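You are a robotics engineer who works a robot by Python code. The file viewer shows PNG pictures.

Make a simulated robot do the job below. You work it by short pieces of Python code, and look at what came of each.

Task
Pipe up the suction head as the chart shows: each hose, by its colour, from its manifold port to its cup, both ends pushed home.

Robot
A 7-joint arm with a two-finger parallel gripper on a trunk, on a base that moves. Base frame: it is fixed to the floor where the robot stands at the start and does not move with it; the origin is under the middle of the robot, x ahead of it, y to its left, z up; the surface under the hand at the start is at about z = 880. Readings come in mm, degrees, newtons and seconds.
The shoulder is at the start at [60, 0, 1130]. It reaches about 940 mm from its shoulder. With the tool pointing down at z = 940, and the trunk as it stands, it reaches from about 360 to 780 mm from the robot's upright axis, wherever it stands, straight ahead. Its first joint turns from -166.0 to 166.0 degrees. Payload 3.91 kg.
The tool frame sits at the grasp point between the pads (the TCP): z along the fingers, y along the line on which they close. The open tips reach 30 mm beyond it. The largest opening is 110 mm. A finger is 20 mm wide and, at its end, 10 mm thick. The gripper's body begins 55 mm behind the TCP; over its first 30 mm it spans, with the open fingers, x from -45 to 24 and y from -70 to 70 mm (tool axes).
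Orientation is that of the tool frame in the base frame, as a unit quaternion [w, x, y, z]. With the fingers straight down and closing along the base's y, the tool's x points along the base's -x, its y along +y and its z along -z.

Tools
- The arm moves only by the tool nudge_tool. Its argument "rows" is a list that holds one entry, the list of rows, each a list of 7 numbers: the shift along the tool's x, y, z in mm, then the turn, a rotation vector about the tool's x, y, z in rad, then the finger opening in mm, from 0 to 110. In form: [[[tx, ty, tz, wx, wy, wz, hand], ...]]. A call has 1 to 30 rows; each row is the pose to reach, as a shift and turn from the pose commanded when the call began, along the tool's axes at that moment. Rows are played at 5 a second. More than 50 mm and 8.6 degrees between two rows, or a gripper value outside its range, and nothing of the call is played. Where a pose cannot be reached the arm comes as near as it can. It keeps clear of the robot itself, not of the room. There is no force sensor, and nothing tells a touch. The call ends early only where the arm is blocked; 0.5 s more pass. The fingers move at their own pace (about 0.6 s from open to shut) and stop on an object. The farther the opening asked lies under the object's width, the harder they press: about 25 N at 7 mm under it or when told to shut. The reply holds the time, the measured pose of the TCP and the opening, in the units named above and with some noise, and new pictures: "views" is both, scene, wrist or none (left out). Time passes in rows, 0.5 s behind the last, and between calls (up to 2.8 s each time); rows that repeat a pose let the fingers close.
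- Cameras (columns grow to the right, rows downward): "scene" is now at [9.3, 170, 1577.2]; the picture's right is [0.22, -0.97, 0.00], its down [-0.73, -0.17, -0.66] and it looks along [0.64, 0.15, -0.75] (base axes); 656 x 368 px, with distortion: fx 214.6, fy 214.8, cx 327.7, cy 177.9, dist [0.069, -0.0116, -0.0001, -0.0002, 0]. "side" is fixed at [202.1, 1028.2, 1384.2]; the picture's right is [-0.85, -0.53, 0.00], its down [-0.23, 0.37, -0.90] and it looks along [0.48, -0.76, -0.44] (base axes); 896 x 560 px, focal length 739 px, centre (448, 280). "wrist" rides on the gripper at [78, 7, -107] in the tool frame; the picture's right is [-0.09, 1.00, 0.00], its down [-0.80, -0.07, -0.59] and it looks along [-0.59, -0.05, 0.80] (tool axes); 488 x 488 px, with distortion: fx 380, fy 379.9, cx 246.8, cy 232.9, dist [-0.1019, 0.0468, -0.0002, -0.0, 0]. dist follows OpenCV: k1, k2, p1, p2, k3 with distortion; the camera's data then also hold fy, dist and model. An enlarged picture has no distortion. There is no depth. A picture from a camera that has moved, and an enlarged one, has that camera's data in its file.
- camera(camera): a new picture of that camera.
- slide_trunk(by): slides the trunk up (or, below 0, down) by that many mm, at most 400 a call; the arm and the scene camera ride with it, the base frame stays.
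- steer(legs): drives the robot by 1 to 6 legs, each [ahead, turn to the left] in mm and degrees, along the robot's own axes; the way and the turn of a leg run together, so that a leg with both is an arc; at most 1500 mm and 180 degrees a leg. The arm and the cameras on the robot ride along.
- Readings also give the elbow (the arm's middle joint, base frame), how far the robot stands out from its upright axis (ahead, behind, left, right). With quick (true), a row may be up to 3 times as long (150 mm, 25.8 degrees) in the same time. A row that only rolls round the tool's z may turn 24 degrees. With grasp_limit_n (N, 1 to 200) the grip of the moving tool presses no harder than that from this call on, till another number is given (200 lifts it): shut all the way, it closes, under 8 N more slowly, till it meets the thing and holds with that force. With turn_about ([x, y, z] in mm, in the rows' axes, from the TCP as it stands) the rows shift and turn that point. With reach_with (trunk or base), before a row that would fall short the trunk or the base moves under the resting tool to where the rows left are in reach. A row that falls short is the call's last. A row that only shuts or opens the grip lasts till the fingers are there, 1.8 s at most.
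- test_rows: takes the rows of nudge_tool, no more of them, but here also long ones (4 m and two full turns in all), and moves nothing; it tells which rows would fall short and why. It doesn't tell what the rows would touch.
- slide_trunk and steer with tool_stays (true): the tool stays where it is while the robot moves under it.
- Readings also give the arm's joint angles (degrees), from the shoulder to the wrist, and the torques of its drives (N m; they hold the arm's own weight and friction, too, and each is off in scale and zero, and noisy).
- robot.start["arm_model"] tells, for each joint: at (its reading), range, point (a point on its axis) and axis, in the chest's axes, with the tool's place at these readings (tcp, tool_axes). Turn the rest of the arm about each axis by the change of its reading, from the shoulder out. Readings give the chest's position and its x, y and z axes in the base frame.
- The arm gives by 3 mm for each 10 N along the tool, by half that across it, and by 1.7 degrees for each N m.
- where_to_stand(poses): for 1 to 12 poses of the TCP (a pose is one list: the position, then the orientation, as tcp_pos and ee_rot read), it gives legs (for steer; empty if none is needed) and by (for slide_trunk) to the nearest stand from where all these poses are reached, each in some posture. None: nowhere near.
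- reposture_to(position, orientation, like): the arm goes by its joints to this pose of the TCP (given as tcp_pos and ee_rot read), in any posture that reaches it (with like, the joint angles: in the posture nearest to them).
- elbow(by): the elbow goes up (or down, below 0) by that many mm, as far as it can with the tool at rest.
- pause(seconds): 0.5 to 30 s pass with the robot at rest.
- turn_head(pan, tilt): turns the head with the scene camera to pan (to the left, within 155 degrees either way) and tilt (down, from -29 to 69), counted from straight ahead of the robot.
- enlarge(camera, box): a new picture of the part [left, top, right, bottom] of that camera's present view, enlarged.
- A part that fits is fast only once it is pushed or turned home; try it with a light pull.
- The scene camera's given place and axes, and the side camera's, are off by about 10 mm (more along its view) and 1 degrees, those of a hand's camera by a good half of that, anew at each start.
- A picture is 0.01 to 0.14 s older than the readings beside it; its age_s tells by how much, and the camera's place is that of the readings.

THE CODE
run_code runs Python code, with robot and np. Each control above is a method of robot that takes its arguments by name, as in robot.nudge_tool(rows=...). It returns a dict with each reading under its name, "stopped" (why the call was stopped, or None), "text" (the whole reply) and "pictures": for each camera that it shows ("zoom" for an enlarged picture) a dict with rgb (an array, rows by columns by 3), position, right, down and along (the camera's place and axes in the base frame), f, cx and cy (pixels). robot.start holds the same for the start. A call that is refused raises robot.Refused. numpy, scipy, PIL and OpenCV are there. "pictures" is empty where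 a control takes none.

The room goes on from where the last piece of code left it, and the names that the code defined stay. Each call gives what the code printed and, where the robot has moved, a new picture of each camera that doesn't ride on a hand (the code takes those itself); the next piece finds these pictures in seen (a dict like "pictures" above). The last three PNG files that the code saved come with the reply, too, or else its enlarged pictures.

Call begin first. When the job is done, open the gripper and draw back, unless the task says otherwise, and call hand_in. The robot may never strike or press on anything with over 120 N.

Request:
begin()

```text
The code runs in /workdir/runs/start0.
time_s: 0.0
tcp_pos: [398.7, 191.4, 1254.9]
ee_rot: [0.0, 0.0, 1.0, 0.0]
gripper_width: 110.0
joint angles: [-26.4, 0.3, 3.0, 103.9, 0.0, 75.8, 29.3]
joint torques: [0.52, -9.85, 0.44, -7.88, 0.06, 0.09, 0.04]
elbow: [94.2, 19.0, 1513.1]
trunk travel left (down, up): [-575.0, 35.0]
robot x, y, heading: [-3.0, -1.3, -0.2]
stands out: [452.0, 250.0, 260.0, 258.0]
chest position: [0.8, 0.7, 1129.5]
chest axes: [[1.0, 0.0, 0.0], [0.0, 1.0, -0.0001], [0.0, 0.0001, 1.0]]
head pan, tilt: [13.0, 48.8]
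at 0 s; pictures: scene, side
```

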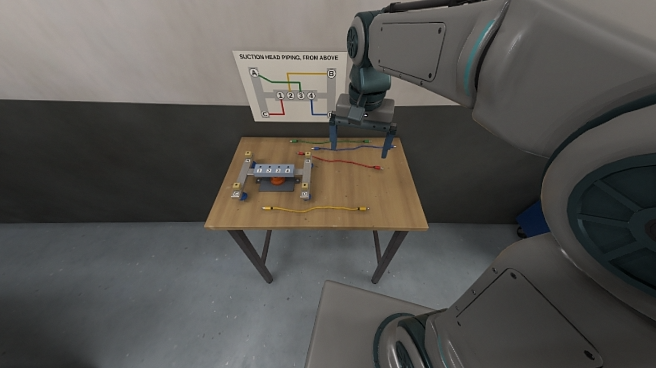

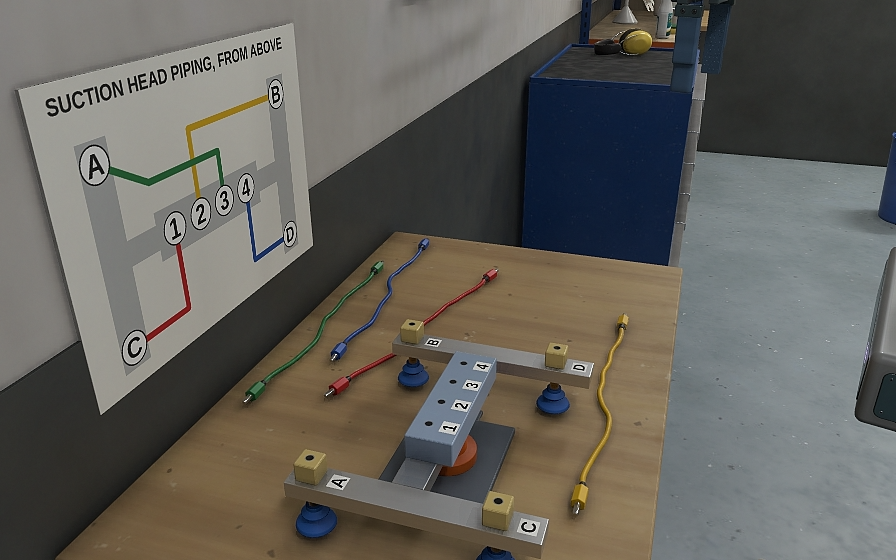

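```python
print(robot.start.keys())
for k,v in robot.start.items():
    if k not in('pictures',): print(k, v)
for k,p in robot.start['pictures'].items():
    print(k, {a:b for a,b in p.items() if a!='rgb'})
r=robot.enlarge(camera='scene', box=[220,40,360,130])
r=robot.enlarge(camera='scene', box=[215,125,425,235])
r=robot.enlarge(camera='side', box=[230,290,650,560])
```

```text
dict_keys(['stopped', 'text', 'time_s', 'tcp_pos', 'ee_rot', 'gripper_width', 'joint angles', 'joint torques', 'elbow', 'trunk travel left (down, up)', 'robot x, y, heading', 'stands out', 'chest position', 'chest axes', 'head pan, tilt', 'pictures', 'arm_model'])
stopped None
text time_s: 0.0
tcp_pos: [398.7, 191.4, 1254.9]
ee_rot: [0.0, 0.0, 1.0, 0.0]
gripper_width: 110.0
joint angles: [-26.4, 0.3, 3.0, 103.9, 0.0, 75.8, 29.3]
joint torques: [0.52, -9.85, 0.44, -7.88, 0.06, 0.09, 0.04]
elbow: [94.2, 19.0, 1513.1]
trunk travel left (down, up): [-575.0, 35.0]
robot x, y, heading: [-3.0, -1.3, -0.2]
stands out: [452.0, 250.0, 260.0, 258.0]
chest position: [0.8, 0.7, 1129.5]
chest axes: [[1.0, 0.0, 0.0], [0.0, 1.0, -0.0001], [0.0, 0.0001, 1.0]]
head pan, tilt: [13.0, 48.8]
time_s 0.0
tcp_pos [398.7, 191.4, 1254.9]
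ee_rot [0.0, 0.0, 1.0, 0.0]
gripper_width 110.0
joint angles [-26.4, 0.3, 3.0, 103.9, 0.0, 75.8, 29.3]
joint torques [0.52, -9.85, 0.44, -7.88, 0.06, 0.09, 0.04]
elbow [94.2, 19.0, 1513.1]
trunk travel left (down, up) [-575.0, 35.0]
robot x, y, heading [-3.0, -1.3, -0.2]
stands out [452.0, 250.0, 260.0, 258.0]
chest position [0.8, 0.7, 1129.5]
chest axes [[1.0, 0.0, 0.0], [0.0, 1.0, -0.0001], [0.0, 0.0001, 1.0]]
head pan, tilt [13.0, 48.8]
arm_model {'at': [-26.37, 0.3, 2.95, 103.9, -0.02, 75.81, 29.33], 'range': [[-164.0, 164.0], [-84.0, 118.0], [-147.0, 147.0], [2.0, 147.0], [-164.0, 164.0], [-115.0, 115.0], [-172.0, 172.0]], 'point': [[60.0, -0.1, -159.9], [60.0, -0.1, 0.1], [60.5, 0.1, 114.1], [94.7, 19.2, 379.9], [197.5, 76.9, 389.0], [398.6, 189.9, 330.7], [398.6, 189.9, 260.7]], 'axis': [[0.0, 0.0001, -1.0], [-0.4442, 0.8959, 0.0001], [0.0047, 0.0022, 1.0], [-0.4897, 0.8719, 0.0004], [0.8452, 0.4748, -0.2452], [-0.4898, 0.8718, 0.0], [0.0, 0.0, -1.0]], 'slides': [False, False, False, False, False, False, False], 'tcp': [398.6, 189.9, 125.7], 'tool_axes': [[-1.0, 0.0, 0.0], [0.0, 1.0, 0.0], [0.0, 0.0, -1.0]]}
scene {'position': array([   9.3,  170. , 1577.2]), 'right': array([ 2.245e-01, -9.745e-01,  1.000e-04]), 'down': array([-0.7335, -0.1691, -0.6583]), 'along': array([ 0.6415,  0.1477, -0.7527]), 'f': 214.6, 'cx': 327.7, 'cy': 177.9, 'fy': 214.8, 'dist': array([ 0.069 , -0.0116, -0.0001, -0.0002,  0.    ]), 'model': 'radial', 'age_s': 0.037}
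wrist {'position': array([ 321.7,  195.7, 1362. ]), 'right': array([0.0883, 0.9961, 0.    ]), 'down': array([ 0.8008, -0.071 ,  0.5948]), 'along': array([ 0.5924, -0.0525, -0.8039]), 'f': 380.0, 'cx': 246.8, 'cy': 232.9, 'fy': 379.9, 'dist': array([-0.1019,  0.0468, -0.0002, -0.    ,  0.    ]), 'model': 'radial', 'age_s': 0.029}
side {'position': array([ 202.1, 1028.2, 1384.2]), 'right': array([-0.8473, -0.5312,  0.    ]), 'down': array([-0.2336,  0.3726, -0.8981]), 'along': array([ 0.4771, -0.7609, -0.4398]), 'f': 739.1, 'cx': 448.0, 'cy': 280.0, 'age_s': 0.044}
at 0 s; pictures: 002_zoom.png, 003_zoom.png, 004_zoom.png
```

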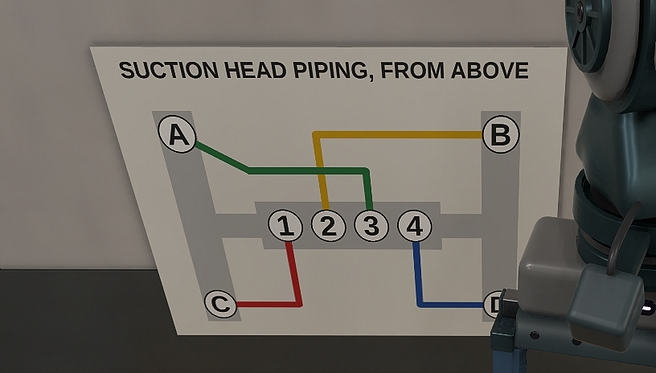

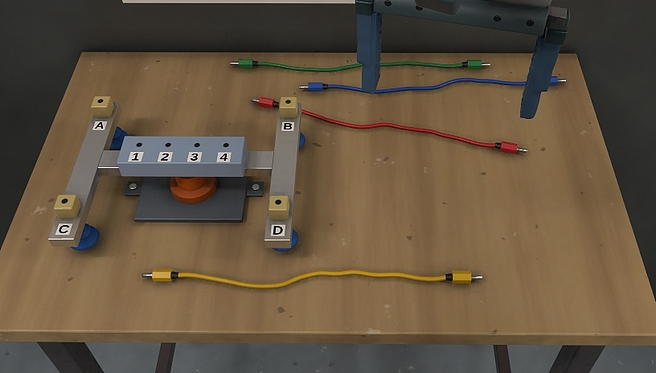

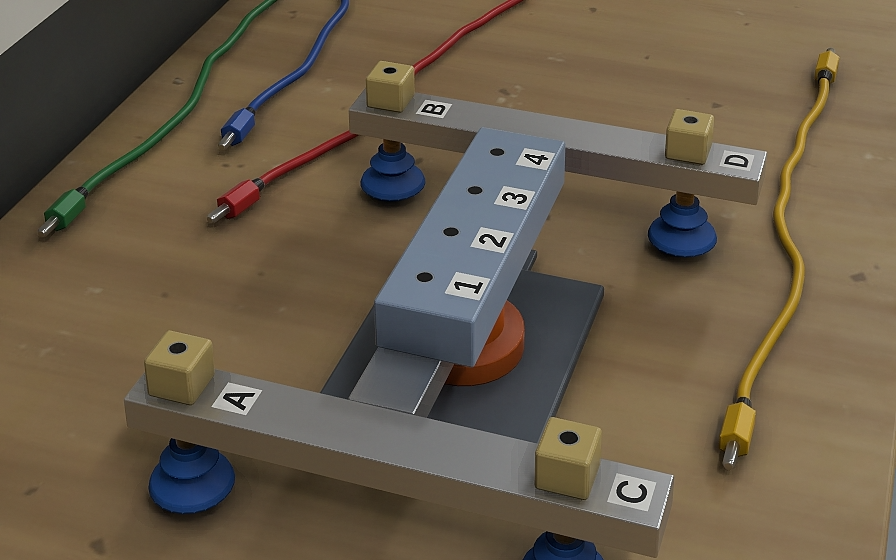

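```python
import cv2, numpy as np
from PIL import Image
from scipy.spatial.transform import Rotation as Rot
from scipy.optimize import least_squares
np.set_printoptions(precision=2, suppress=True, linewidth=150)
def camK(p):
    return np.array([[p['f'],0,p['cx']],[0,p.get('fy',p['f']),p['cy']],[0,0,1.]]), np.array(p.get('dist',np.zeros(5)),float)
def camR(p): return np.array([p['right'],p['down'],p['along']]).T
def ray(p,uv):
    K,d=camK(p)
    n=cv2.undistortPointsIter(np.array([[uv]],float),K,d,None,None,(3,100,1e-9))[0,0]
    v=camR(p)@np.array([n[0],n[1],1]); return np.array(p['position'],float), v/np.linalg.norm(v)
def proj(p,X):
    K,d=camK(p); X=np.atleast_2d(np.array(X,float))
    c=(X-p['position'])@camR(p)
    return cv2.projectPoints(c,np.zeros(3),np.zeros(3),K,d)[0].reshape(-1,2)
def tri(rays):
    A=np.zeros((3,3));b=np.zeros(3)
    for o,v in rays:
        M=np.eye(3)-np.outer(v,v);A+=M;b+=M@o
    X=np.linalg.solve(A,b)
    return X,[np.linalg.norm(np.cross(X-o,v)) for o,v in rays]
def onz(p,uv,z):
    o,v=ray(p,uv); return o+v*(z-o[2])/v[2]
zs=robot.enlarge(camera='scene', box=[215,125,425,235])['pictures']['zoom']
sd=robot.start['pictures']['side']
print({a:b for a,b in zs.items() if a!='rgb'})
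pts={'A':((101,102),(309,458)),'B':((289,101),(412,324)),'C':((65,201),(500,500)),'D':((278,202),(557,348)),
'1':((139,145),(429,423)),'2':((168,145),(441,402)),'3':((197,145),(453,382)),'4':((226,145),(464,363)),
'gL':((245,64),(257,389)),'gR':((475,64),(377,267)),'bL':((315,87),(339,350)),'rL':((266,102),(340,385)),'rR':((509,148),(490,274)),'yL':((161,276),(580,496)),'yR':((461,278),(623,321)),
'tFR':((578,53),(396,232))}
P0={}
for k,(a,b) in pts.items():
    X,e=tri([ray(zs,a),ray(sd,b)]);P0[k]=X;print(k,X,np.array(e))
print(onz(sd,(423,244),885), onz(sd,(683,268),880), onz(zs,(0,330),880),onz(zs,(80,53),880))
```

```text
{'position': array([   9.3,  170. , 1577.2]), 'right': array([ 0.22, -0.97,  0.  ]), 'down': array([-0.73, -0.17, -0.66]), 'along': array([ 0.64,  0.15, -0.75]), 'f': 680.8, 'cx': 351.2, 'cy': 179.9, 'age_s': 0.037}
A [591.3  649.66 954.22] [6.72 6.72]
B [648.33 403.61 956.46] [6.13 6.13]
C [419.95 609.85 958.41] [7.53 7.53]
D [477.66 366.86 958.16] [5.02 5.02]
1 [521.04 560.55 963.44] [6.3 6.3]
2 [529.86 525.69 962.8 ] [6.18 6.18]
3 [537.86 490.29 963.06] [6.09 6.09]
4 [545.82 454.78 963.75] [5.75 5.75]
gL [793.12 523.99 881.77] [6.63 6.63]
gR [880.01 169.09 879.67] [5.1 5.1]
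bL [766.85 402.3  881.02] [5.89 5.89]
rL [714.7  464.52 882.01] [7.15 7.15]
rR [706.29 102.55 882.06] [2.82 2.82]
yL [391.5  493.67 884.92] [6.02 6.02]
yR [473.56 142.58 884.95] [2.45 2.45]
tFR [959.41   7.22 868.05] [6.02 6.02]
[853.92  68.91 885.  ] [452.87 -81.47 880.  ] [291.92 646.08 880.  ] [771.52 797.91 880.  ]
at 0 s; pictures: 005_zoom.png
```

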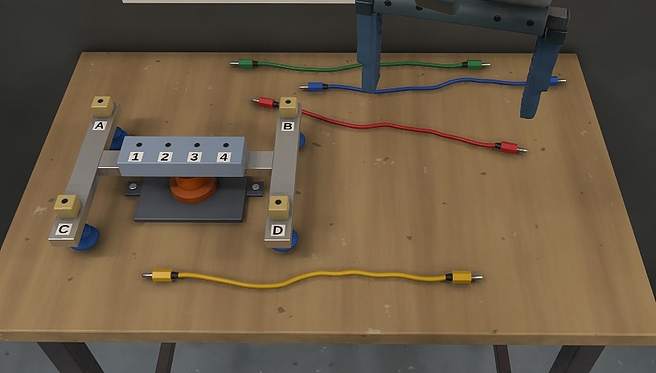

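```python
th=np.radians(13.0); U=np.array([np.cos(th),np.sin(th),0]); V=np.array([-np.sin(th),np.cos(th),0]); Z=np.array([0,0,1.])
TB=np.array([U,V,Z])
def tb(X): return TB@np.array(X)
def fb(X): return TB.T@np.array(X,float)
for k in P0: print(k,tb(P0[k]))
sc=robot.start['pictures']['scene']
for z in (200,300,400,500): print(z,onz(sc,(325,281),z),onz(sc,(306,367),z),onz(sc,(440,309),z))
for uv in [(270,283),(374,283),(264,262),(379,262)]: print('foot',tb(onz(sc,uv,0)))
for uv in [(205,225),(428,226),(241,137),(400,138)]: print('top',tb(onz(sc,uv,877)))
r=robot.enlarge(camera='scene', box=[180,190,500,368])
r=robot.camera(camera='wrist'); Image.fromarray(r['pictures']['wrist']['rgb']).save('w.png')
Image.fromarray(robot.enlarge(camera='scene', box=[180,190,500,368])['pictures']['zoom']['rgb']).save('s.png')
```

```text
A [722.29 499.99 954.22]
B [722.5  247.42 956.46]
C [546.37 499.75 958.41]
D [547.94 250.   958.16]
1 [633.78 428.97 963.44]
2 [634.53 393.03 962.8 ]
3 [634.36 356.73 963.06]
4 [634.13 320.34 963.75]
gL [890.67 332.14 881.77]
gR [895.5  -33.2  879.67]
bL [837.7  219.48 881.02]
rL [800.88 291.84 882.01]
rR [711.26 -58.95 882.06]
yL [492.52 392.95 884.92]
yR [493.5   32.4  884.95]
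tFR [ 936.44 -208.79  868.05]
200 [386.93 273.22 200.  ] [ 10.31 274.58 200.  ] [ 399.53 -365.98  200.  ]
300 [359.51 265.73 300.  ] [ 10.24 266.98 300.  ] [ 371.19 -327.06  300.  ]
400 [332.09 258.23 400.  ] [ 10.17 259.39 400.  ] [ 342.86 -288.14  400.  ]
500 [304.67 250.74 500.  ] [ 10.09 251.8  500.  ] [ 314.52 -249.23  500.  ]
foot [485.9  552.24   0.  ]
foot [ 484.51 -149.61    0.  ]
foot [624.25 621.02   0.  ]
foot [ 622.67 -206.42    0.  ]
top [436.82 600.9  877.  ]
top [ 431.32 -195.28  877.  ]
top [937.72 606.91 877.  ]
top [ 930.47 -206.91  877.  ]
at 0 s; pictures: w.png, s.png
```

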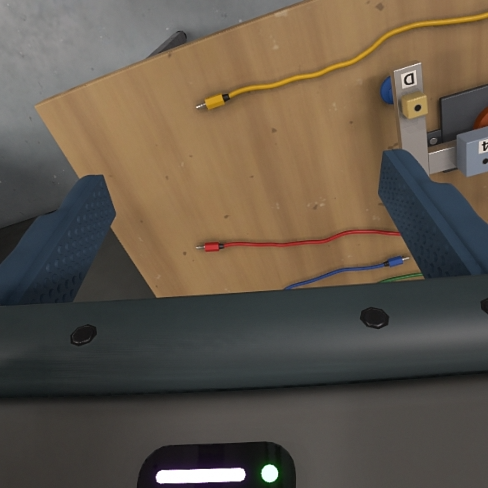

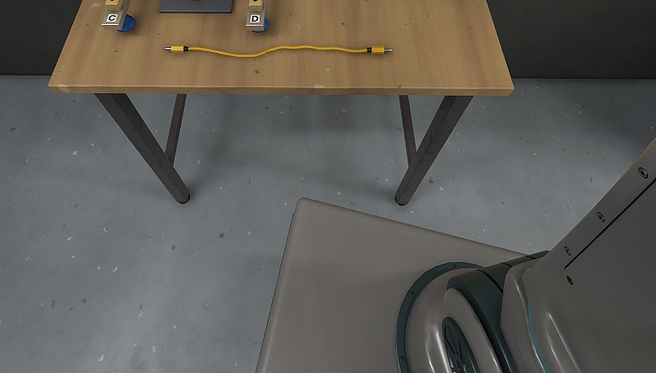

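```python
AM=robot.start['arm_model']
J_at=np.array(AM['at']);J_r=np.array(AM['range']);J_p=np.array(AM['point']);J_a=np.array(AM['axis']);J_a/=np.linalg.norm(J_a,axis=1)[:,None]
def fk(q,full=False):
    R=np.eye(3);t=np.zeros(3);pts=[]
    for i in range(7):
        pts.append(R@J_p[i]+t)
        Ri=Rot.from_rotvec(J_a[i]*np.radians(q[i]-J_at[i])).as_matrix()
        t=t+R@(J_p[i]-Ri@J_p[i]);R=R@Ri
    p=R@np.array(AM['tcp'])+t;Rt=R@np.array(AM['tool_axes']).T
    return (p,Rt,np.array(pts)) if full else (p,Rt)
def ik(p,R,q0,w=0.02):
    def f(q):
        pp,RR=fk(q)
        return np.r_[pp-p,300*Rot.from_matrix(RR@R.T).as_rotvec(),w*(q-q0)]
    s=least_squares(f,np.clip(q0,J_r[:,0]+1,J_r[:,1]-1),bounds=(J_r[:,0],J_r[:,1]))
    return s.x,np.linalg.norm(s.fun[:6])
def Rtool(h,tilt,mode):
    # table-frame; h = heading (deg, from +u to +v) of tool z; tilt from vertical; mode 'g': camera on top, 'i': camera below
    hv=np.array([np.cos(np.radians(h)),np.sin(np.radians(h)),0]);t=np.radians(tilt)
    z=-Z*np.cos(t)+hv*np.sin(t); x=hv*np.cos(t)+Z*np.sin(t)
    if mode=='i': x=-x
    return np.array([x,np.cross(z,x),z]).T
Pt={k:tb(v) for k,v in P0.items()}; Pt['bR']=np.array([847,-125,882.])
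q0=np.array([0,20,0,100,0,60,0.])
for ru,rv,rz in [(0,220,1130),(60,220,1130),(150,200,1130)]:
    print('stand',ru,rv)
    c=np.array([ru,rv,rz])
    for k in ['yL','yR','rL','rR','bL','gL','gR']:
        R=Rtool(90 if k[1]=='L' else -90,45,'g'); q,e=ik(Pt[k]-25*R[:,2]-c,R,q0); print(' ',k,q.round(),round(e,1))
    for k in ['A','B','C','D','1','4']:
        R=Rtool(0,45,'i'); q,e=ik(Pt[k]+[0,0,12]-25*R[:,2]-c,R,q0); print(' ',k,q.round(),round(e,1))
```

```text
stand 0 220
  yL [  8.  46.  11. 118.  69.  40.  26.] 0.0
  yR [ -7.  46. -12. 118. -70.  39. -27.] 0.0
  rL [ 9. 91. 17. 12. 27. 83. 78.] 14.4
  rR [  4.  69. -11.  61. -44.  53. -70.] 0.0
  bL [13. 91. 14. 12. 30. 83. 74.] 54.0
  gL [ 4. 90. 12. 12. 34. 74. 80.] 85.0
  gR [  4.  91. -22.  12. -24.  66. -87.] 92.6
  A [-52.  53. -35.  89.  14.   5.  25.] 0.0
  B [ -6.  40.  -4. 106.   3. -11.   1.] 0.0
  C [-77.  42. -45. 121.  34.  -7.  14.] 0.0
  D [ -7.  25.  -2. 139.   6. -29.  -1.] 0.0
  1 [-51.  39. -31. 114.  26.  -9.   6.] 0.0
  4 [-24.  32. -12. 121.  16. -17.  -1.] 0.0
stand 60 220
  yL [  6.  42.   9. 129.  80.  40.  14.] 0.0
  yR [ -4.  42.  -9. 129. -82.  39. -14.] 0.0
  rL [11. 73.  9. 51. 38. 69. 64.] 0.0
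  rR [  3.  61. -12.  80. -51.  45. -60.] 0.0
  bL [15. 91. 17. 12. 27. 88. 73.] 5.9
  gL [ 5. 91. 17. 12. 29. 79. 80.] 35.7
  gR [  5.  91. -22.  12. -24.  70. -88.] 43.0
  A [-60.  49. -39. 101.  21.   0.  21.] 0.0
  B [ -6.  34.  -3. 118.   4. -17.  -0.] 0.0
  C [-87.  40. -48. 129.  41. -10.  12.] 0.0
  D [ -7.  21.  -1. 147.   8. -32.  -2.] 12.7
  1 [-55.  34. -28. 124.  36. -16.  -2.] 0.0
  4 [-25.  27. -10. 132.  20. -24.  -4.] 0.0
stand 150 200
  yL [ -7.  39.  -0. 144. 100.  46.  -5.] 0.0
  yR [  1.  39.   0. 145. -95.  46.   6.] 0.0
  rL [12. 59.  8. 82. 47. 57. 49.] 0.0
  rR [ -0.  52. -15. 102. -63.  37. -43.] 0.0
  bL [16. 66.  7. 67. 42. 66. 53.] 0.0
  gL [ 7. 72. 10. 53. 40. 65. 66.] 0.0
  gR [  1.  74. -12.  50. -40.  60. -73.] 0.0
  A [-76.  46. -46. 114.  29.  -3.  21.] 0.0
  B [-11.  27.  -4. 134.   9. -27.  -2.] 0.0
  C [-111.   45.  -61.  136.   38.   -4.   28.] 0.0
  D [-12.  17.   6. 147.  40. -24. -24.] 86.4
  1 [-51.  26. -11. 135.  57. -29. -19.] 0.0
  4 [-30.  21.  -5. 146.  30. -33.  -7.] 0.0
at 0 s; pictures: none, as the robot has not moved
```

```python
ims=[]
for pan in (90,150,-90):
    r=robot.turn_head(pan=pan,tilt=50); ims.append(r['pictures']['scene']['rgb'])
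r=robot.turn_head(pan=0,tilt=50)
Image.fromarray(np.vstack(ims)).save('look.png')
```

```text
at 9 s; pictures: scene, side, look.png
```

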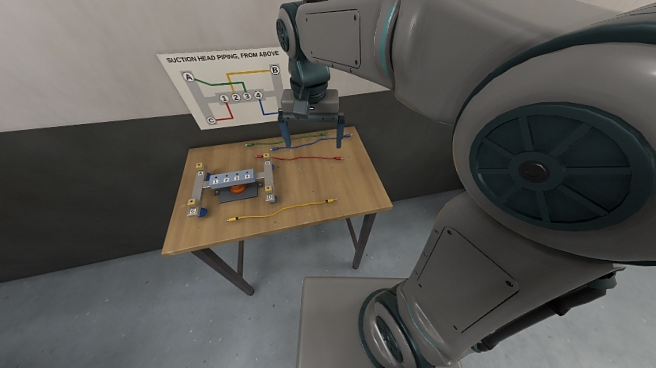

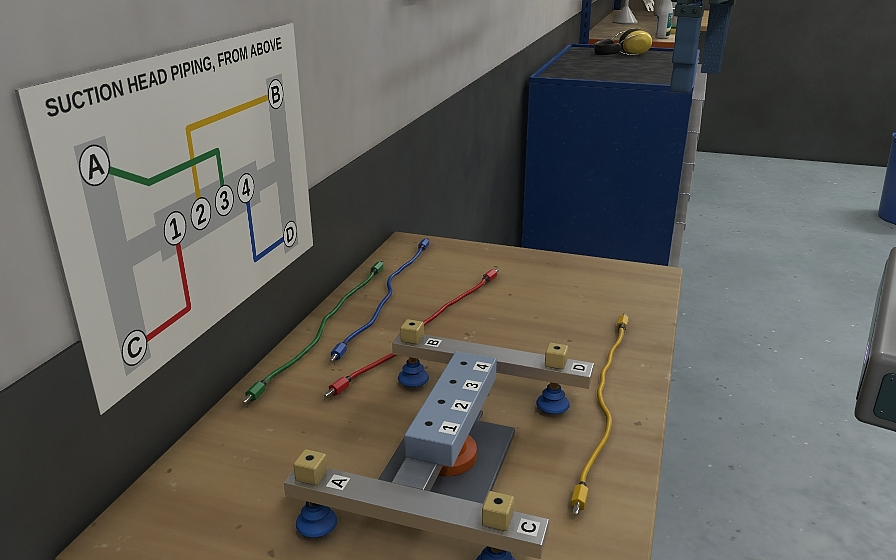

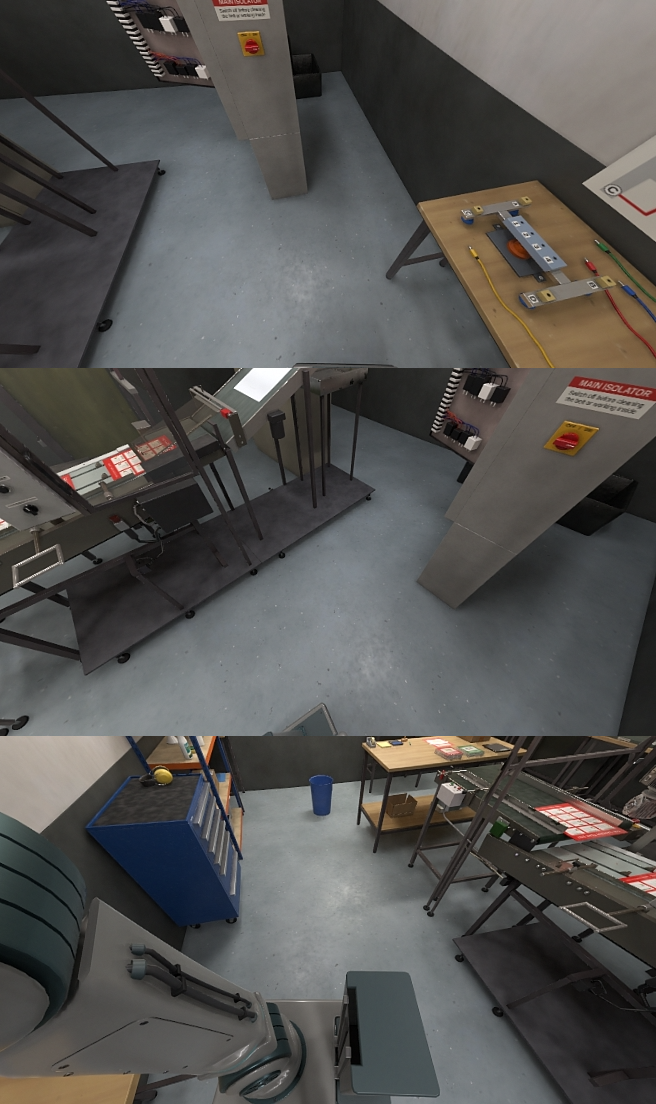

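```python
r=robot.steer(legs=[[0,98],[220,0],[0,-85]])
print(r['text'])
```

```text
time_s: 19.0
tcp_pos: [319.1, 491.2, 1256.1]
ee_rot: [0.0, -0.109, 0.994, -0.001]
gripper_width: 110.0
joint angles: [-26.3, 0.3, 3.0, 103.9, 0.0, 75.8, 29.3]
joint torques: [0.99, -9.53, 0.36, -7.85, 0.04, 0.05, 0.04]
elbow: [61.1, 257.1, 1509.2]
trunk travel left (down, up): [-575.0, 35.0]
robot x, y, heading: [-29.2, 221.0, 12.4]
stands out: [452.0, 251.0, 260.0, 258.0]
chest position: [-28.8, 218.0, 1130.4]
chest axes: [[0.9762, 0.2169, -0.0001], [-0.2169, 0.9762, -0.0001], [0.0001, 0.0001, 1.0]]
head pan, tilt: [-0.1, 49.9]
at 19 s; pictures: scene, side
```

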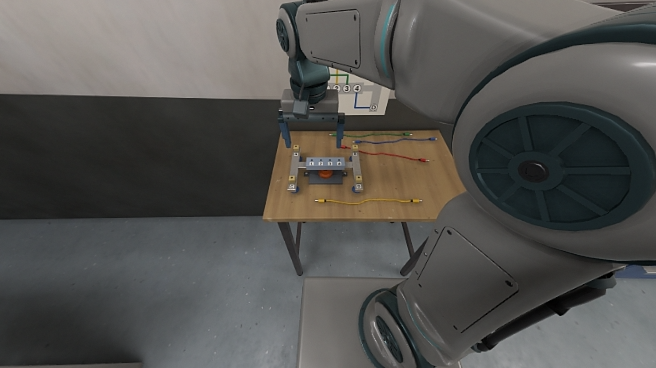

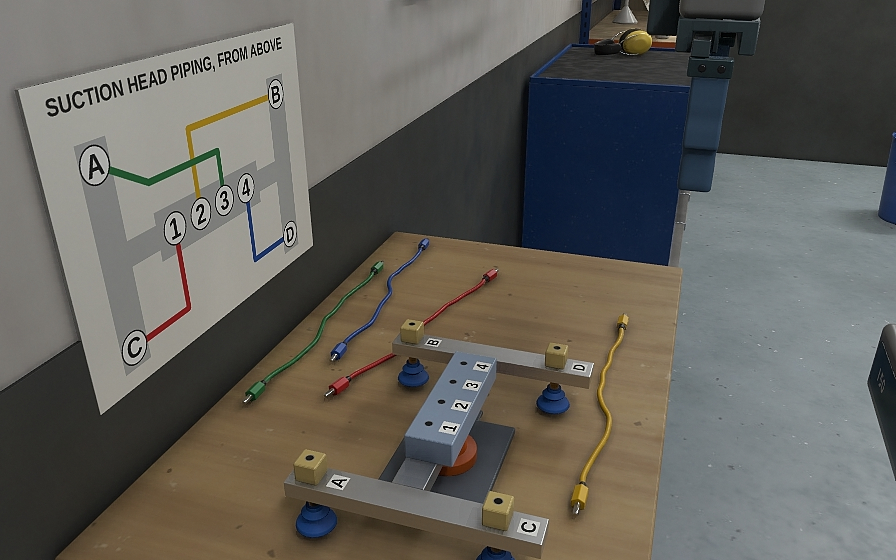

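```python
def q2R(q): return Rot.from_quat([q[1],q[2],q[3],q[0]]).as_matrix()
L=[]
for i in range(6):
    r=robot.camera(camera='wrist'); p=r['pictures']['wrist']
    if i==0: print(r.keys(), r['text'])
    print(r.get('tcp_pos'),r.get('ee_rot'),p['position'],np.round(p['along'],4).tolist())
for i in range(5):
    r=robot.pause(seconds=0.5); print(r['tcp_pos'],r['ee_rot'],r['joint angles'],r['joint torques'],r['chest position'])
```

```text
dict_keys(['stopped', 'text', 'taken', 'pictures']) taken
None None [ 242.5  480.6 1363.2] [0.5889, 0.0786, -0.8044]
None None [ 242.5  480.6 1363.2] [0.5889, 0.0786, -0.8044]
None None [ 242.5  480.6 1363.2] [0.5889, 0.0786, -0.8044]
None None [ 242.5  480.6 1363.2] [0.5889, 0.0786, -0.8044]
None None [ 242.5  480.6 1363.2] [0.5889, 0.0786, -0.8044]
None None [ 242.5  480.6 1363.2] [0.5889, 0.0786, -0.8044]
[318.9, 491.4, 1256.0] [0.0, -0.11, 0.994, -0.001] [-26.3, 0.4, 3.0, 103.9, 0.0, 75.8, 29.3] [0.57, -10.02, 0.63, -7.85, 0.11, 0.06, 0.05] [-28.9, 218.0, 1130.4]
[318.8, 491.5, 1256.1] [0.0, -0.11, 0.994, -0.001] [-26.3, 0.4, 3.0, 103.9, 0.0, 75.8, 29.3] [0.66, -10.01, 0.46, -8.09, 0.06, 0.09, 0.07] [-28.9, 218.0, 1130.4]
[318.8, 491.5, 1256.1] [0.0, -0.11, 0.994, -0.001] [-26.3, 0.4, 3.0, 103.9, 0.0, 75.8, 29.3] [0.64, -9.87, 0.25, -7.71, 0.11, 0.08, 0.03] [-28.9, 218.0, 1130.4]
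[318.8, 491.5, 1256.1] [0.0, -0.11, 0.994, -0.001] [-26.3, 0.4, 3.0, 103.9, 0.0, 75.8, 29.3] [0.87, -9.59, 0.75, -7.91, 0.04, 0.04, 0.04] [-28.9, 218.0, 1130.4]
[318.8, 491.5, 1256.1] [0.0, -0.11, 0.994, -0.001] [-26.3, 0.4, 3.0, 103.9, 0.0, 75.8, 29.3] [0.61, -9.77, 0.31, -8.06, 0.11, 0.08, 0.04] [-28.9, 218.0, 1130.4]
at 22 s; pictures: scene, side
```

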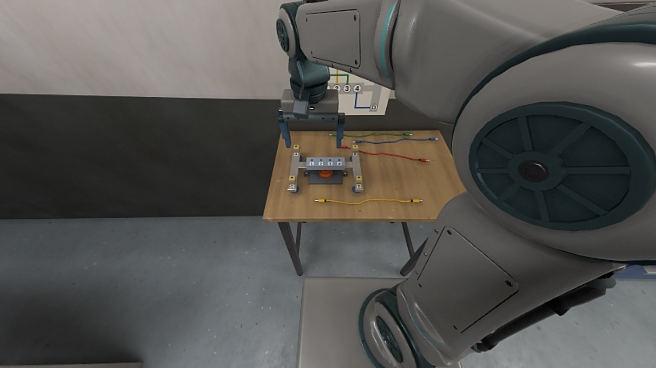

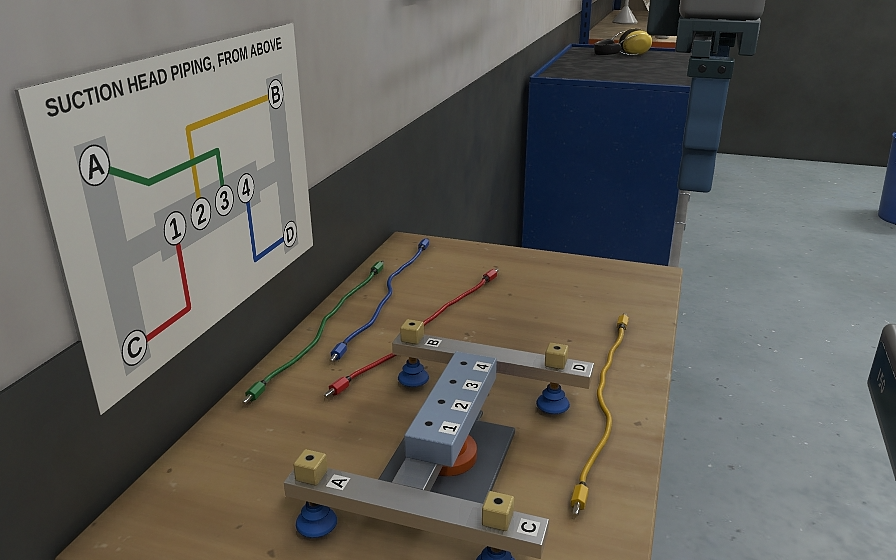

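```python
from scipy.spatial.transform import Slerp
S={'p':None,'R':None,'g':110.,'r':None}
LOG=[]
def meas(r): return TB@np.array(r['tcp_pos']), TB@q2R(r['ee_rot'])
def sync(r=None):
    if r is None: r=robot.pause(seconds=0.5)
    S['p'],S['R']=meas(r); S['r']=r
def tcam(p):
    q=dict(p)
    for k in('position','right','down','along'): q[k]=TB@np.array(p[k],float)
    return q
def mkrows(wps,step,astep,g,about):
    # wps: list of (p,R) TCP poses, table frame; 'about' (tool frame) runs on the straight line
    p0,R0=S['p'],S['R']; rows=[]; pa,Ra=p0,R0; about=np.array(about,float)
    for pb,Rb in wps:
        rv=Rot.from_matrix(Ra.T@Rb).as_rotvec(); a=pa+Ra@about; b=pb+Rb@about
        n=int(max(1,np.ceil(max(np.linalg.norm(b-a),np.linalg.norm(pb-pa))/step),np.ceil(np.degrees(np.linalg.norm(rv))/astep)))
        for i in range(1,n+1):
            R=Ra@Rot.from_rotvec(rv*i/n).as_matrix(); p=a+(b-a)*i/n-R@about
            rows.append((p,R))
        pa,Ra=pb,Rb
    return rows
def rel(rows,g):
    p0,R0=S['p'],S['R']
    return [[*map(float,R0.T@(p-p0)),*map(float,Rot.from_matrix(R0.T@R).as_rotvec()),float(g)] for p,R in rows]
def path(wps,step=25,astep=6,g=None,about=(0,0,0),hold=0,quiet=False,**kw):
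    if g is None: g=S['g']
    rows=mkrows([(np.array(p,float),R) for p,R in wps],step,astep,g,about); rows+=[rows[-1]]*hold
    while rows:
        ch,rows=rows[:30],rows[30:]
        r=robot.nudge_tool(rows=[rel(ch,g)],**kw); S['g']=g; S['r']=r
        S['p'],S['R']=ch[-1]
        pm,Rm=meas(r)
        if r['stopped'] or np.linalg.norm(pm-S['p'])>12:
            print('STOP/SHORT',r['stopped'],r['text']); sync(); raise RuntimeError('stopped')
    if not quiet: rep()
    return r
def rep():
    r=S['r'];pm,Rm=meas(r)
    print('tcp',pm,'err',pm-S['p'],'rerr',np.degrees(Rot.from_matrix(Rm@S['R'].T).as_rotvec()),'w',r['gripper_width'],'q',r['joint angles'])
def move(p=None,R=None,**kw):
    return path([(S['p'] if p is None else p,S['R'] if R is None else R)],**kw)
def test(wps):
    r=robot.test_rows(rows=[rel([(np.array(p,float),R) for p,R in wps],S['g'])]); print(r['text']); return r
def snap(name=None):
    p=tcam(robot.camera(camera='wrist')['pictures']['wrist']); p['tcp'],p['Rt']=meas(S['r']); p['cmd']=(S['p'].copy(),S['R'].copy()); p['w']=S['r']['gripper_width']
    LOG.append(p)
    if name: Image.fromarray(p['rgb']).save(name)
    return p
def mosaic(ims,name,cols=3):
    h=max(i.shape[0] for i in ims);w=max(i.shape[1] for i in ims);n=len(ims);cols=min(cols,n)
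    M=np.zeros((h*((n+cols-1)//cols),w*cols,3),np.uint8)
    for k,i in enumerate(ims): M[h*(k//cols):h*(k//cols)+i.shape[0],w*(k%cols):w*(k%cols)+i.shape[1]]=i
    Image.fromarray(M).save(name)
CAMP=np.array([78,7,-107.])
def viewpose(X,R,d,off=(0,0)):
    # TCP pose so that X lies d mm from the camera, a bit above the picture's centre
    v=np.array([-0.47+off[0],-0.05+off[1],0.88]);v/=np.linalg.norm(v)
    return np.array(X,float)-R@(CAMP+d*v)
sync(); rep()
C0=np.array([634,375,960.])
CAL=[]
for h,t,m,d in [(0,0,'i',330),(0,0,'i',260),(-25,15,'i',300),(25,15,'i',300),(0,15,'g_',300)]:
    R=Rtool(h,t,m) if m!='g_' else Rtool(180,t,'g')
    p=viewpose(C0,R,d); print(p)
    move(p,R,hold=2); CAL.append(snap())
mosaic([c['rgb'] for c in CAL],'m.png')
for c in CAL: print(c['Rt'].T@(c['position']-c['tcp']), np.degrees(Rot.from_matrix(c['Rt'].T@camR(c)).as_rotvec()))
```

```text
tcp [ 421.19  407.19 1256.1 ] err [0. 0. 0.] rerr [0. 0. 0.] w 110.0 q [-26.3, 0.4, 3.0, 103.9, 0.0, 75.8, 29.3]
[ 556.73  384.52 1143.72]
tcp [ 557.27  384.91 1144.4 ] err [0.54 0.39 0.68] rerr [-0.09  0.24  0.09] w 110.0 q [-19.8, 21.4, -0.4, 94.8, 0.2, 64.0, 18.8]
[ 589.67  381.01 1082.05]
tcp [ 587.55  380.48 1080.7 ] err [-2.12 -0.53 -1.35] rerr [-0.09  0.24  0.09] w 110.0 q [-18.4, 29.3, -0.5, 93.4, 0.3, 57.5, 17.2]
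[ 545.2   425.25 1095.59]
tcp [ 546.18  426.67 1093.5 ] err [ 0.97  1.42 -2.09] rerr [ 0.07 -0.05 -0.03] w 110.0 q [-38.3, 21.3, -11.0, 105.6, -11.3, 44.9, 60.4]
[ 538.43  339.28 1095.59]
tcp [ 538.75  338.48 1094.9 ] err [ 0.32 -0.8  -0.69] rerr [-0.11 -0.3  -0.25] w 110.0 q [-10.1, 14.0, 4.1, 116.3, 3.1, 34.8, -13.7]
[ 613.71  383.02 1128.28]
tcp [ 612.45  382.53 1127.4 ] err [-1.26 -0.48 -0.88] rerr [-0.04  0.04 -0.14] w 110.0 q [-16.3, 38.2, -0.6, 71.0, 4.4, 85.3, 14.6]
[  77.82    5.3  -106.48] [-27.65 -30.09  91.55]
[  77.23    6.08 -106.49] [-27.71 -30.16  91.44]
[  77.41    5.45 -109.28] [-27.54 -30.28  91.56]
[  77.7     4.84 -106.25] [-27.6  -30.01  91.41]
[  76.02    5.92 -107.15] [-27.72 -30.18  91.48]
at 31 s; pictures: scene, side, m.png
```

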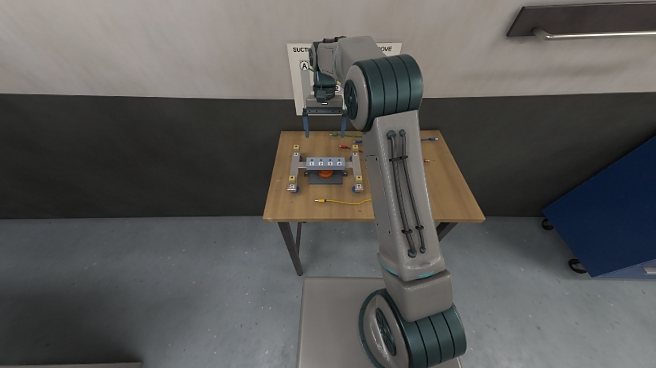

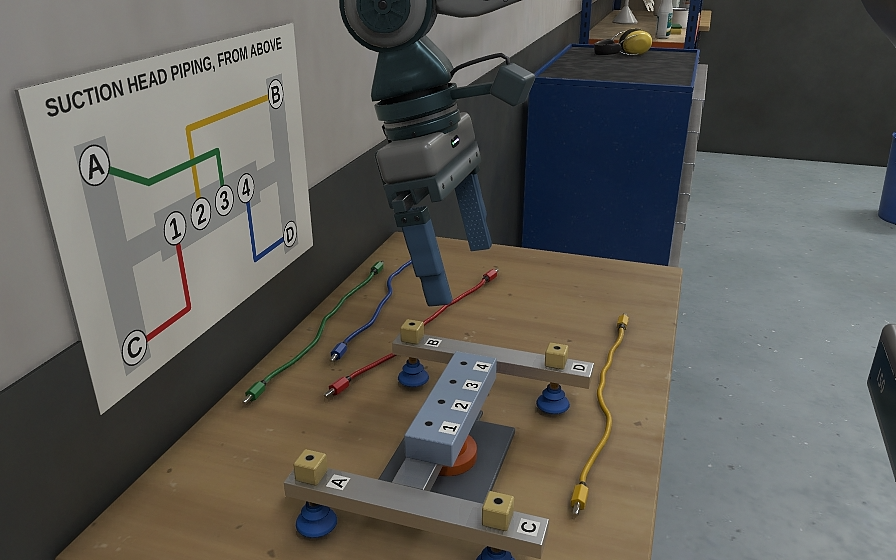

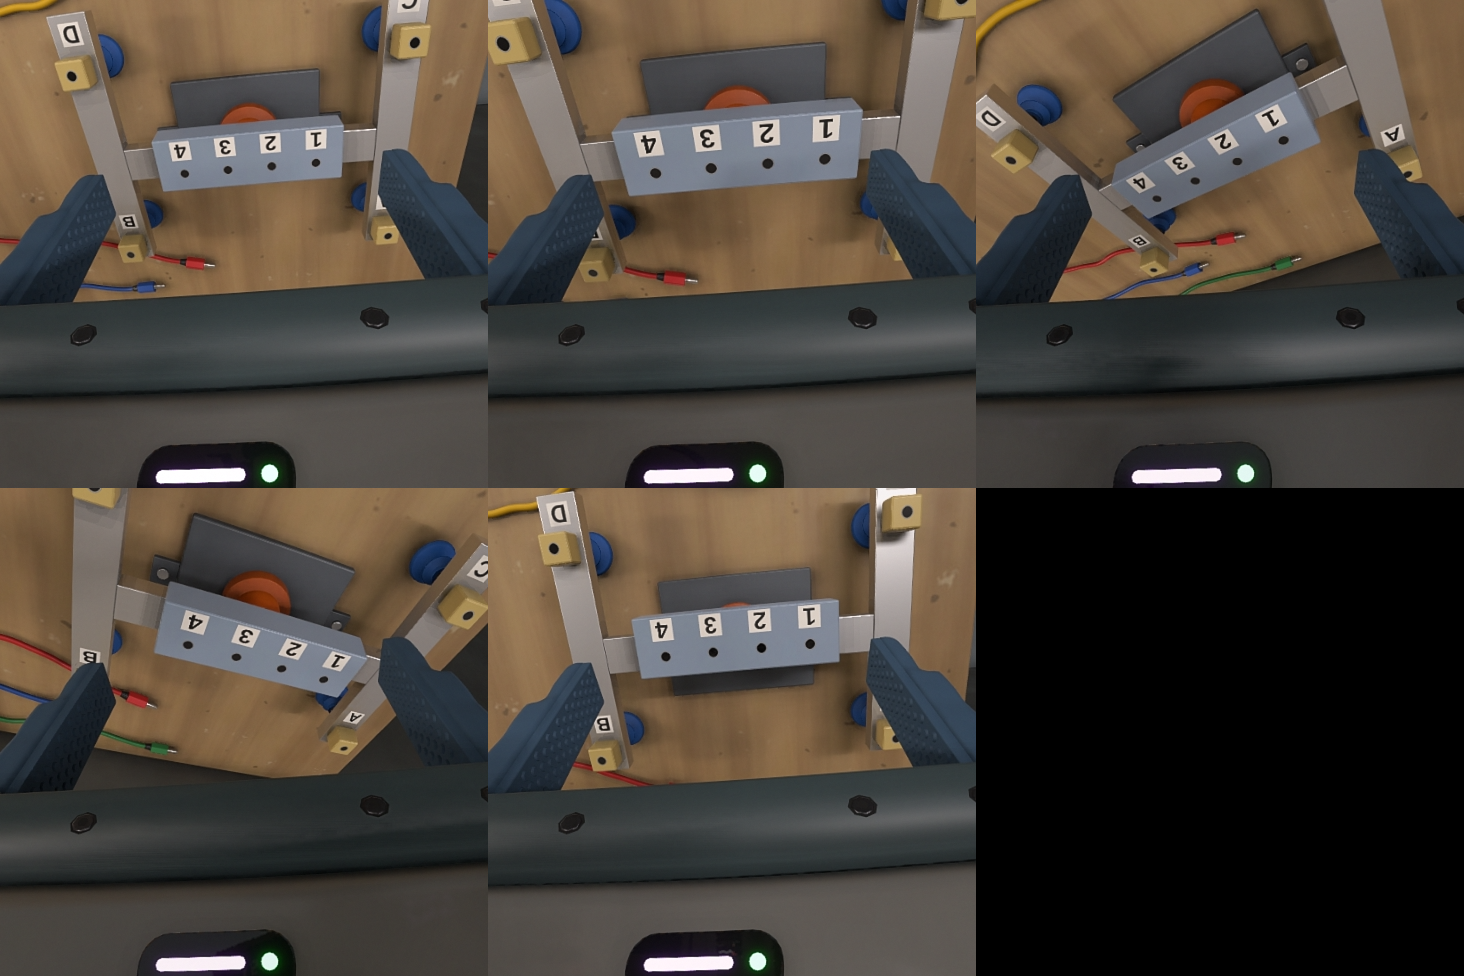

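```python
for c in CAL: print(c['cmd'][1].T@(c['position']-c['cmd'][0]), np.degrees(Rot.from_matrix(c['cmd'][1].T@camR(c)).as_rotvec()))
for h,t,m,d,X in [(130,30,'g',300,C0),(90,40,'g',300,C0),(90,30,'g',260,C0+[0,20,0]),(90,0,'g',300,C0),(180,25,'g',300,C0+[0,0,0]),(230,30,'g',300,C0),(270,35,'g',300,C0+[0,-30,0]),(270,0,'g',300,C0)]:
    R=Rtool(h,t,m); p=viewpose(X,R,d)
    move(p,R,hold=2); CAL.append(snap())
mosaic([c['rgb'] for c in CAL[5:]],'m.png')
for c in CAL[5:]: print(c['cmd'][1].T@(c['position']-c['cmd'][0]), np.degrees(Rot.from_matrix(c['cmd'][1].T@camR(c)).as_rotvec()))
```

```text
[  76.84    5.73 -107.48] [-27.4  -29.95  91.48]
[  78.91    5.6  -105.45] [-27.46 -30.02  91.37]
[  77.7     7.09 -107.18] [-27.6  -30.25  91.63]
[  78.32    4.75 -105.27] [-27.54 -30.46  91.45]
[  76.91    5.63 -106.03] [-27.66 -30.2   91.62]
tcp [ 654.45  361.75 1126.  ] err [-1.09 -0.05 -1.8 ] rerr [-0.06  0.11  0.09] w 110.0 q [-8.3, 45.6, -4.2, 61.3, 27.0, 92.0, 50.8]
tcp [ 641.98  322.86 1119.9 ] err [-0.03  0.59 -1.19] rerr [-0.06  0.04 -0.28] w 110.0 q [-1.9, 33.8, -6.4, 87.5, 47.0, 70.2, 65.0]
tcp [ 640.34  369.11 1087.2 ] err [ 0.33 -3.25 -0.67] rerr [-0.13  0.12 -0.2 ] w 110.0 q [-11.2, 34.8, -8.5, 88.0, 40.1, 62.1, 73.3]
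tcp [ 642.49  437.07 1117.1 ] err [ 0.47 -1.08 -0.19] rerr [ 0.09  0.07 -0.34] w 110.0 q [-33.7, 38.8, -20.4, 72.9, 13.5, 70.7, 102.9]
tcp [ 642.94  382.58 1129.1 ] err [-0.3  -0.44 -0.14] rerr [ 0.09 -0.15 -0.33] w 110.0 q [-13.8, 50.6, 1.5, 49.9, 5.3, 103.4, 15.0]
tcp [ 643.14  398.13 1127.7 ] err [-0.11 -0.37 -0.1 ] rerr [ 0.13  0.07 -0.03] w 110.0 q [-20.9, 53.4, 4.5, 46.3, -16.8, 107.3, -27.1]
tcp [ 623.79  383.2  1123.1 ] err [-2.19 -0.29 -1.97] rerr [ 0.11 -0.05  0.13] w 110.0 q [-23.4, 40.6, 7.3, 72.6, -34.7, 87.1, -52.7]
tcp [ 625.53  311.16 1117.5 ] err [-0.46 -0.68  0.21] rerr [ 0.07 -0.09  0.07] w 110.0 q [0.7, 30.4, 15.3, 86.5, -8.4, 64.1, -74.2]
[  76.06    6.33 -106.32] [-27.46 -30.21  91.45]
[  75.4     7.05 -105.54] [-27.78 -30.08  91.73]
[  73.17    8.45 -108.25] [-27.59 -30.38  91.65]
[  76.69    7.24 -106.51] [-27.59 -30.23  91.71]
[  76.67    5.36 -106.42] [-27.91 -30.16  91.76]
[  77.45    5.07 -106.79] [-27.88 -30.1   91.5 ]
[  79.4     6.41 -105.83] [-27.6  -30.17  91.43]
[  80.04    7.49 -105.81] [-27.59 -30.35  91.35]
at 50 s; pictures: scene, side, m.png
```

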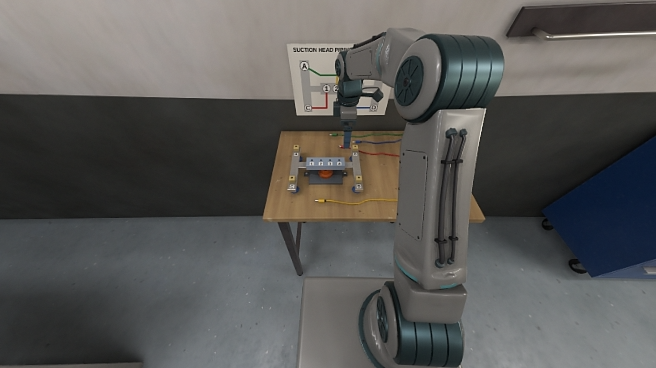

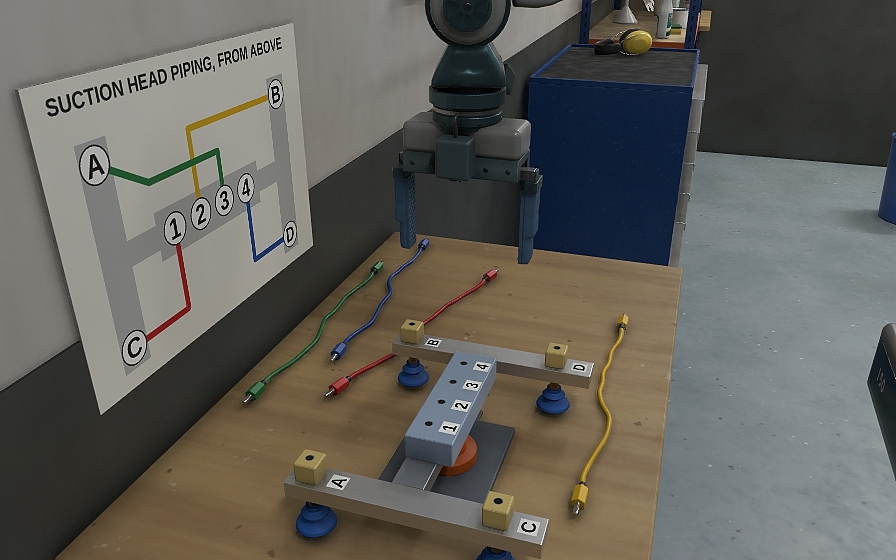

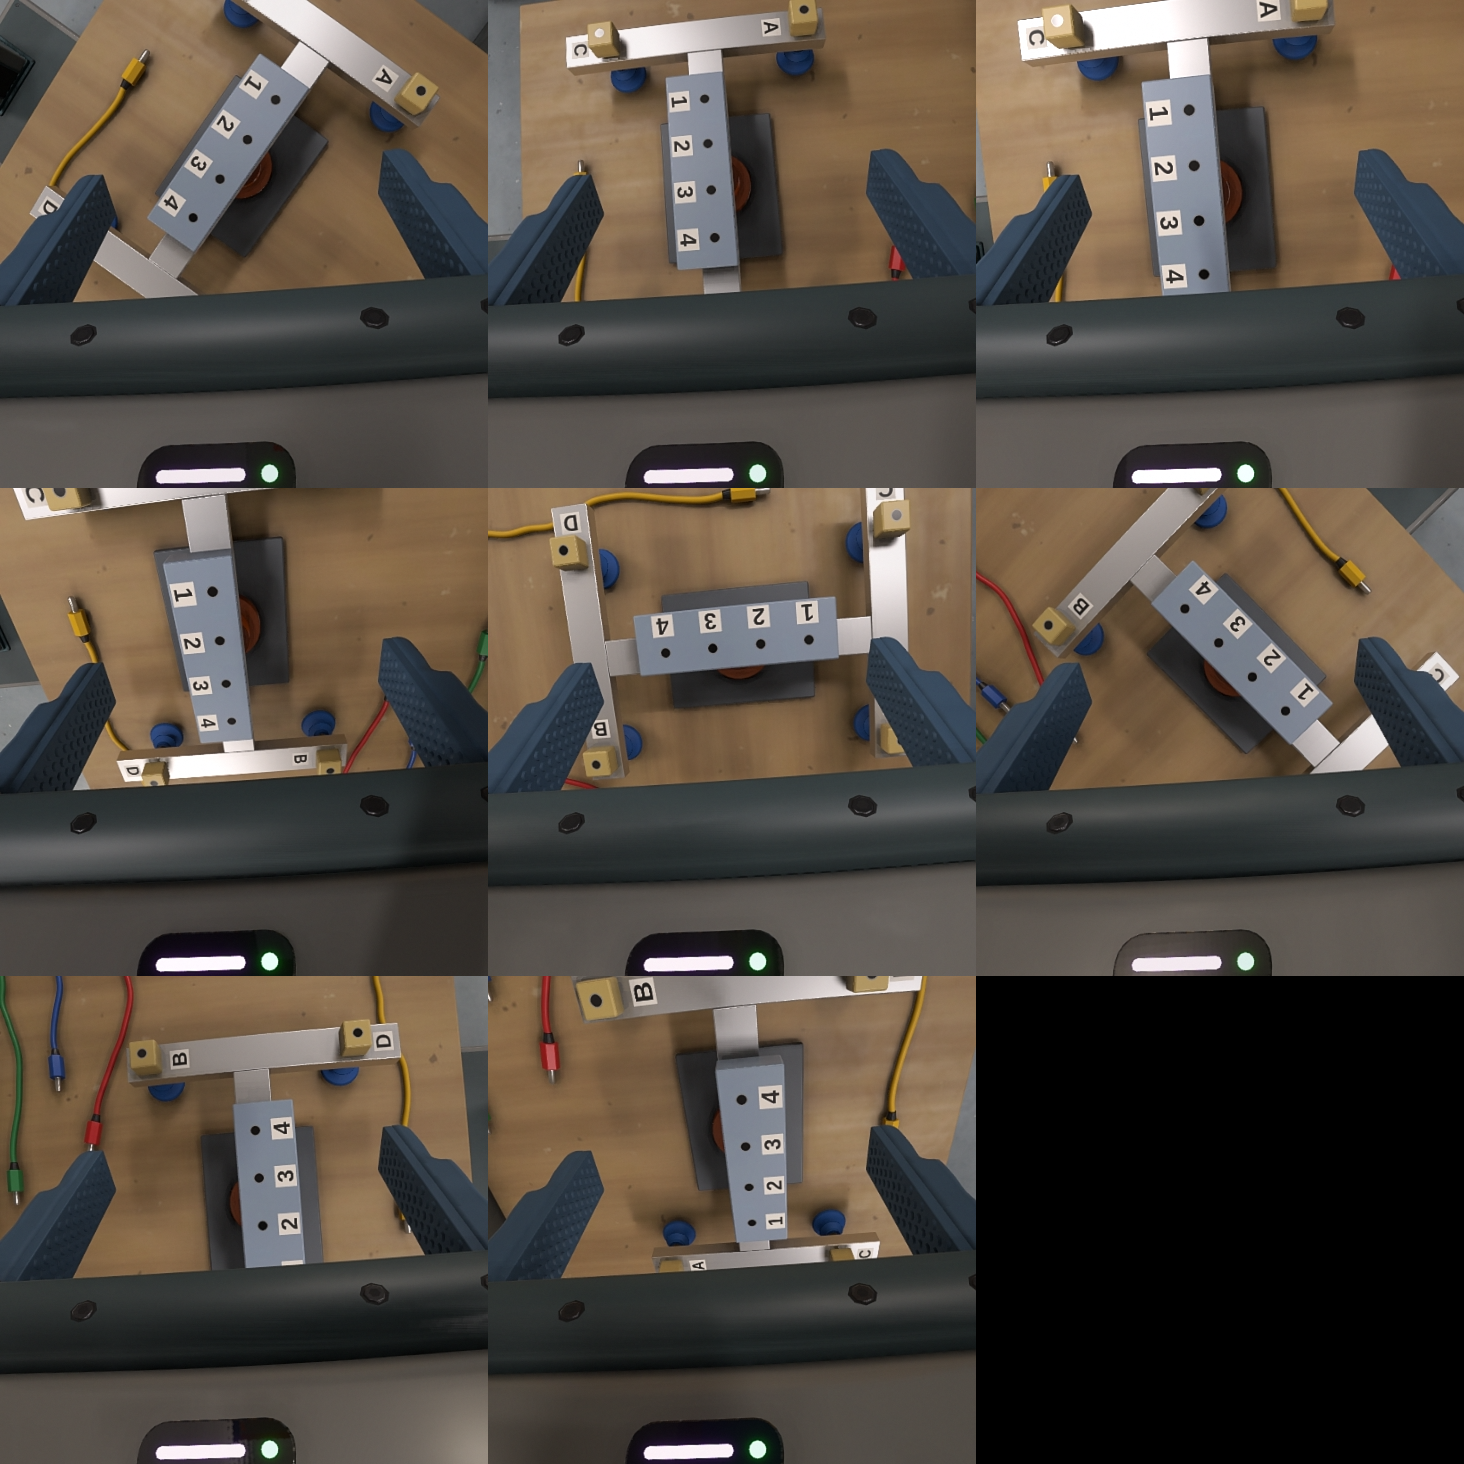

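```python
def blob(img,uv,win=14,amin=10,amax=2500,thr=0.5):
    g=img.astype(float).max(axis=2); x,y=int(round(uv[0])),int(round(uv[1])); H,W=g.shape
    if x<3 or y<3 or x>W-4 or y>H-4: return None
    x0,x1,y0,y1=max(0,x-2*win),min(W,x+2*win+1),max(0,y-2*win),min(H,y+2*win+1)
    s=g[y0:y1,x0:x1]; m=(s<85).astype(np.uint8)
    n,lab,st,ce=cv2.connectedComponentsWithStats(m); best=None
    for i in range(1,n):
        a=st[i,4]
        if a<amin or a>amax or st[i,0]==0 or st[i,1]==0 or st[i,0]+st[i,2]==s.shape[1] or st[i,1]+st[i,3]==s.shape[0]: continue
        ys,xs=np.nonzero(lab==i); C=np.cov(np.array([xs,ys]))+np.eye(2)/12
        fill=a/(4*np.pi*np.sqrt(np.linalg.det(C)))
        d=np.hypot(ce[i][0]+x0-uv[0],ce[i][1]+y0-uv[1])
        if fill<0.93 or d>win: continue
        if best is None or d<best[0]: best=(d,i)
    if best is None: return None
    mm=(lab==best[1]).astype(np.uint8); d1=cv2.dilate(mm,np.ones((3,3),np.uint8)); d2=cv2.dilate(d1,np.ones((3,3),np.uint8))
    bg=np.median(s[(d2>0)&(d1==0)]); fg=np.median(s[mm>0])
    w=np.clip((bg-s)/(bg-fg),0,1)*d1; ys,xs=np.mgrid[:s.shape[0],:s.shape[1]]
    return np.array([(w*xs).sum()/w.sum()+x0,(w*ys).sum()/w.sum()+y0,w.sum()])
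HK=list('ABCD1234'); Hs={k:Pt[k].copy() for k in HK}
OBS=[];ims=[]
for i,c in enumerate(CAL):
    im=c['rgb'].copy()
    for k in HK:
        uv=proj(c,Hs[k])[0]
        if uv[1]>290: continue
        b=blob(c['rgb'],uv,win=20)
        cv2.circle(im,tuple(int(a) for a in uv),2,(255,0,0),-1)
        if b is not None:
            OBS.append((i,k,b[:2])); cv2.circle(im,tuple(int(round(a)) for a in b[:2]),8,(0,255,0),1)
    ims.append(im[:300])
mosaic(ims,'m.png'); print(len(OBS))
```

```text
48
at 50 s; pictures: m.png
```

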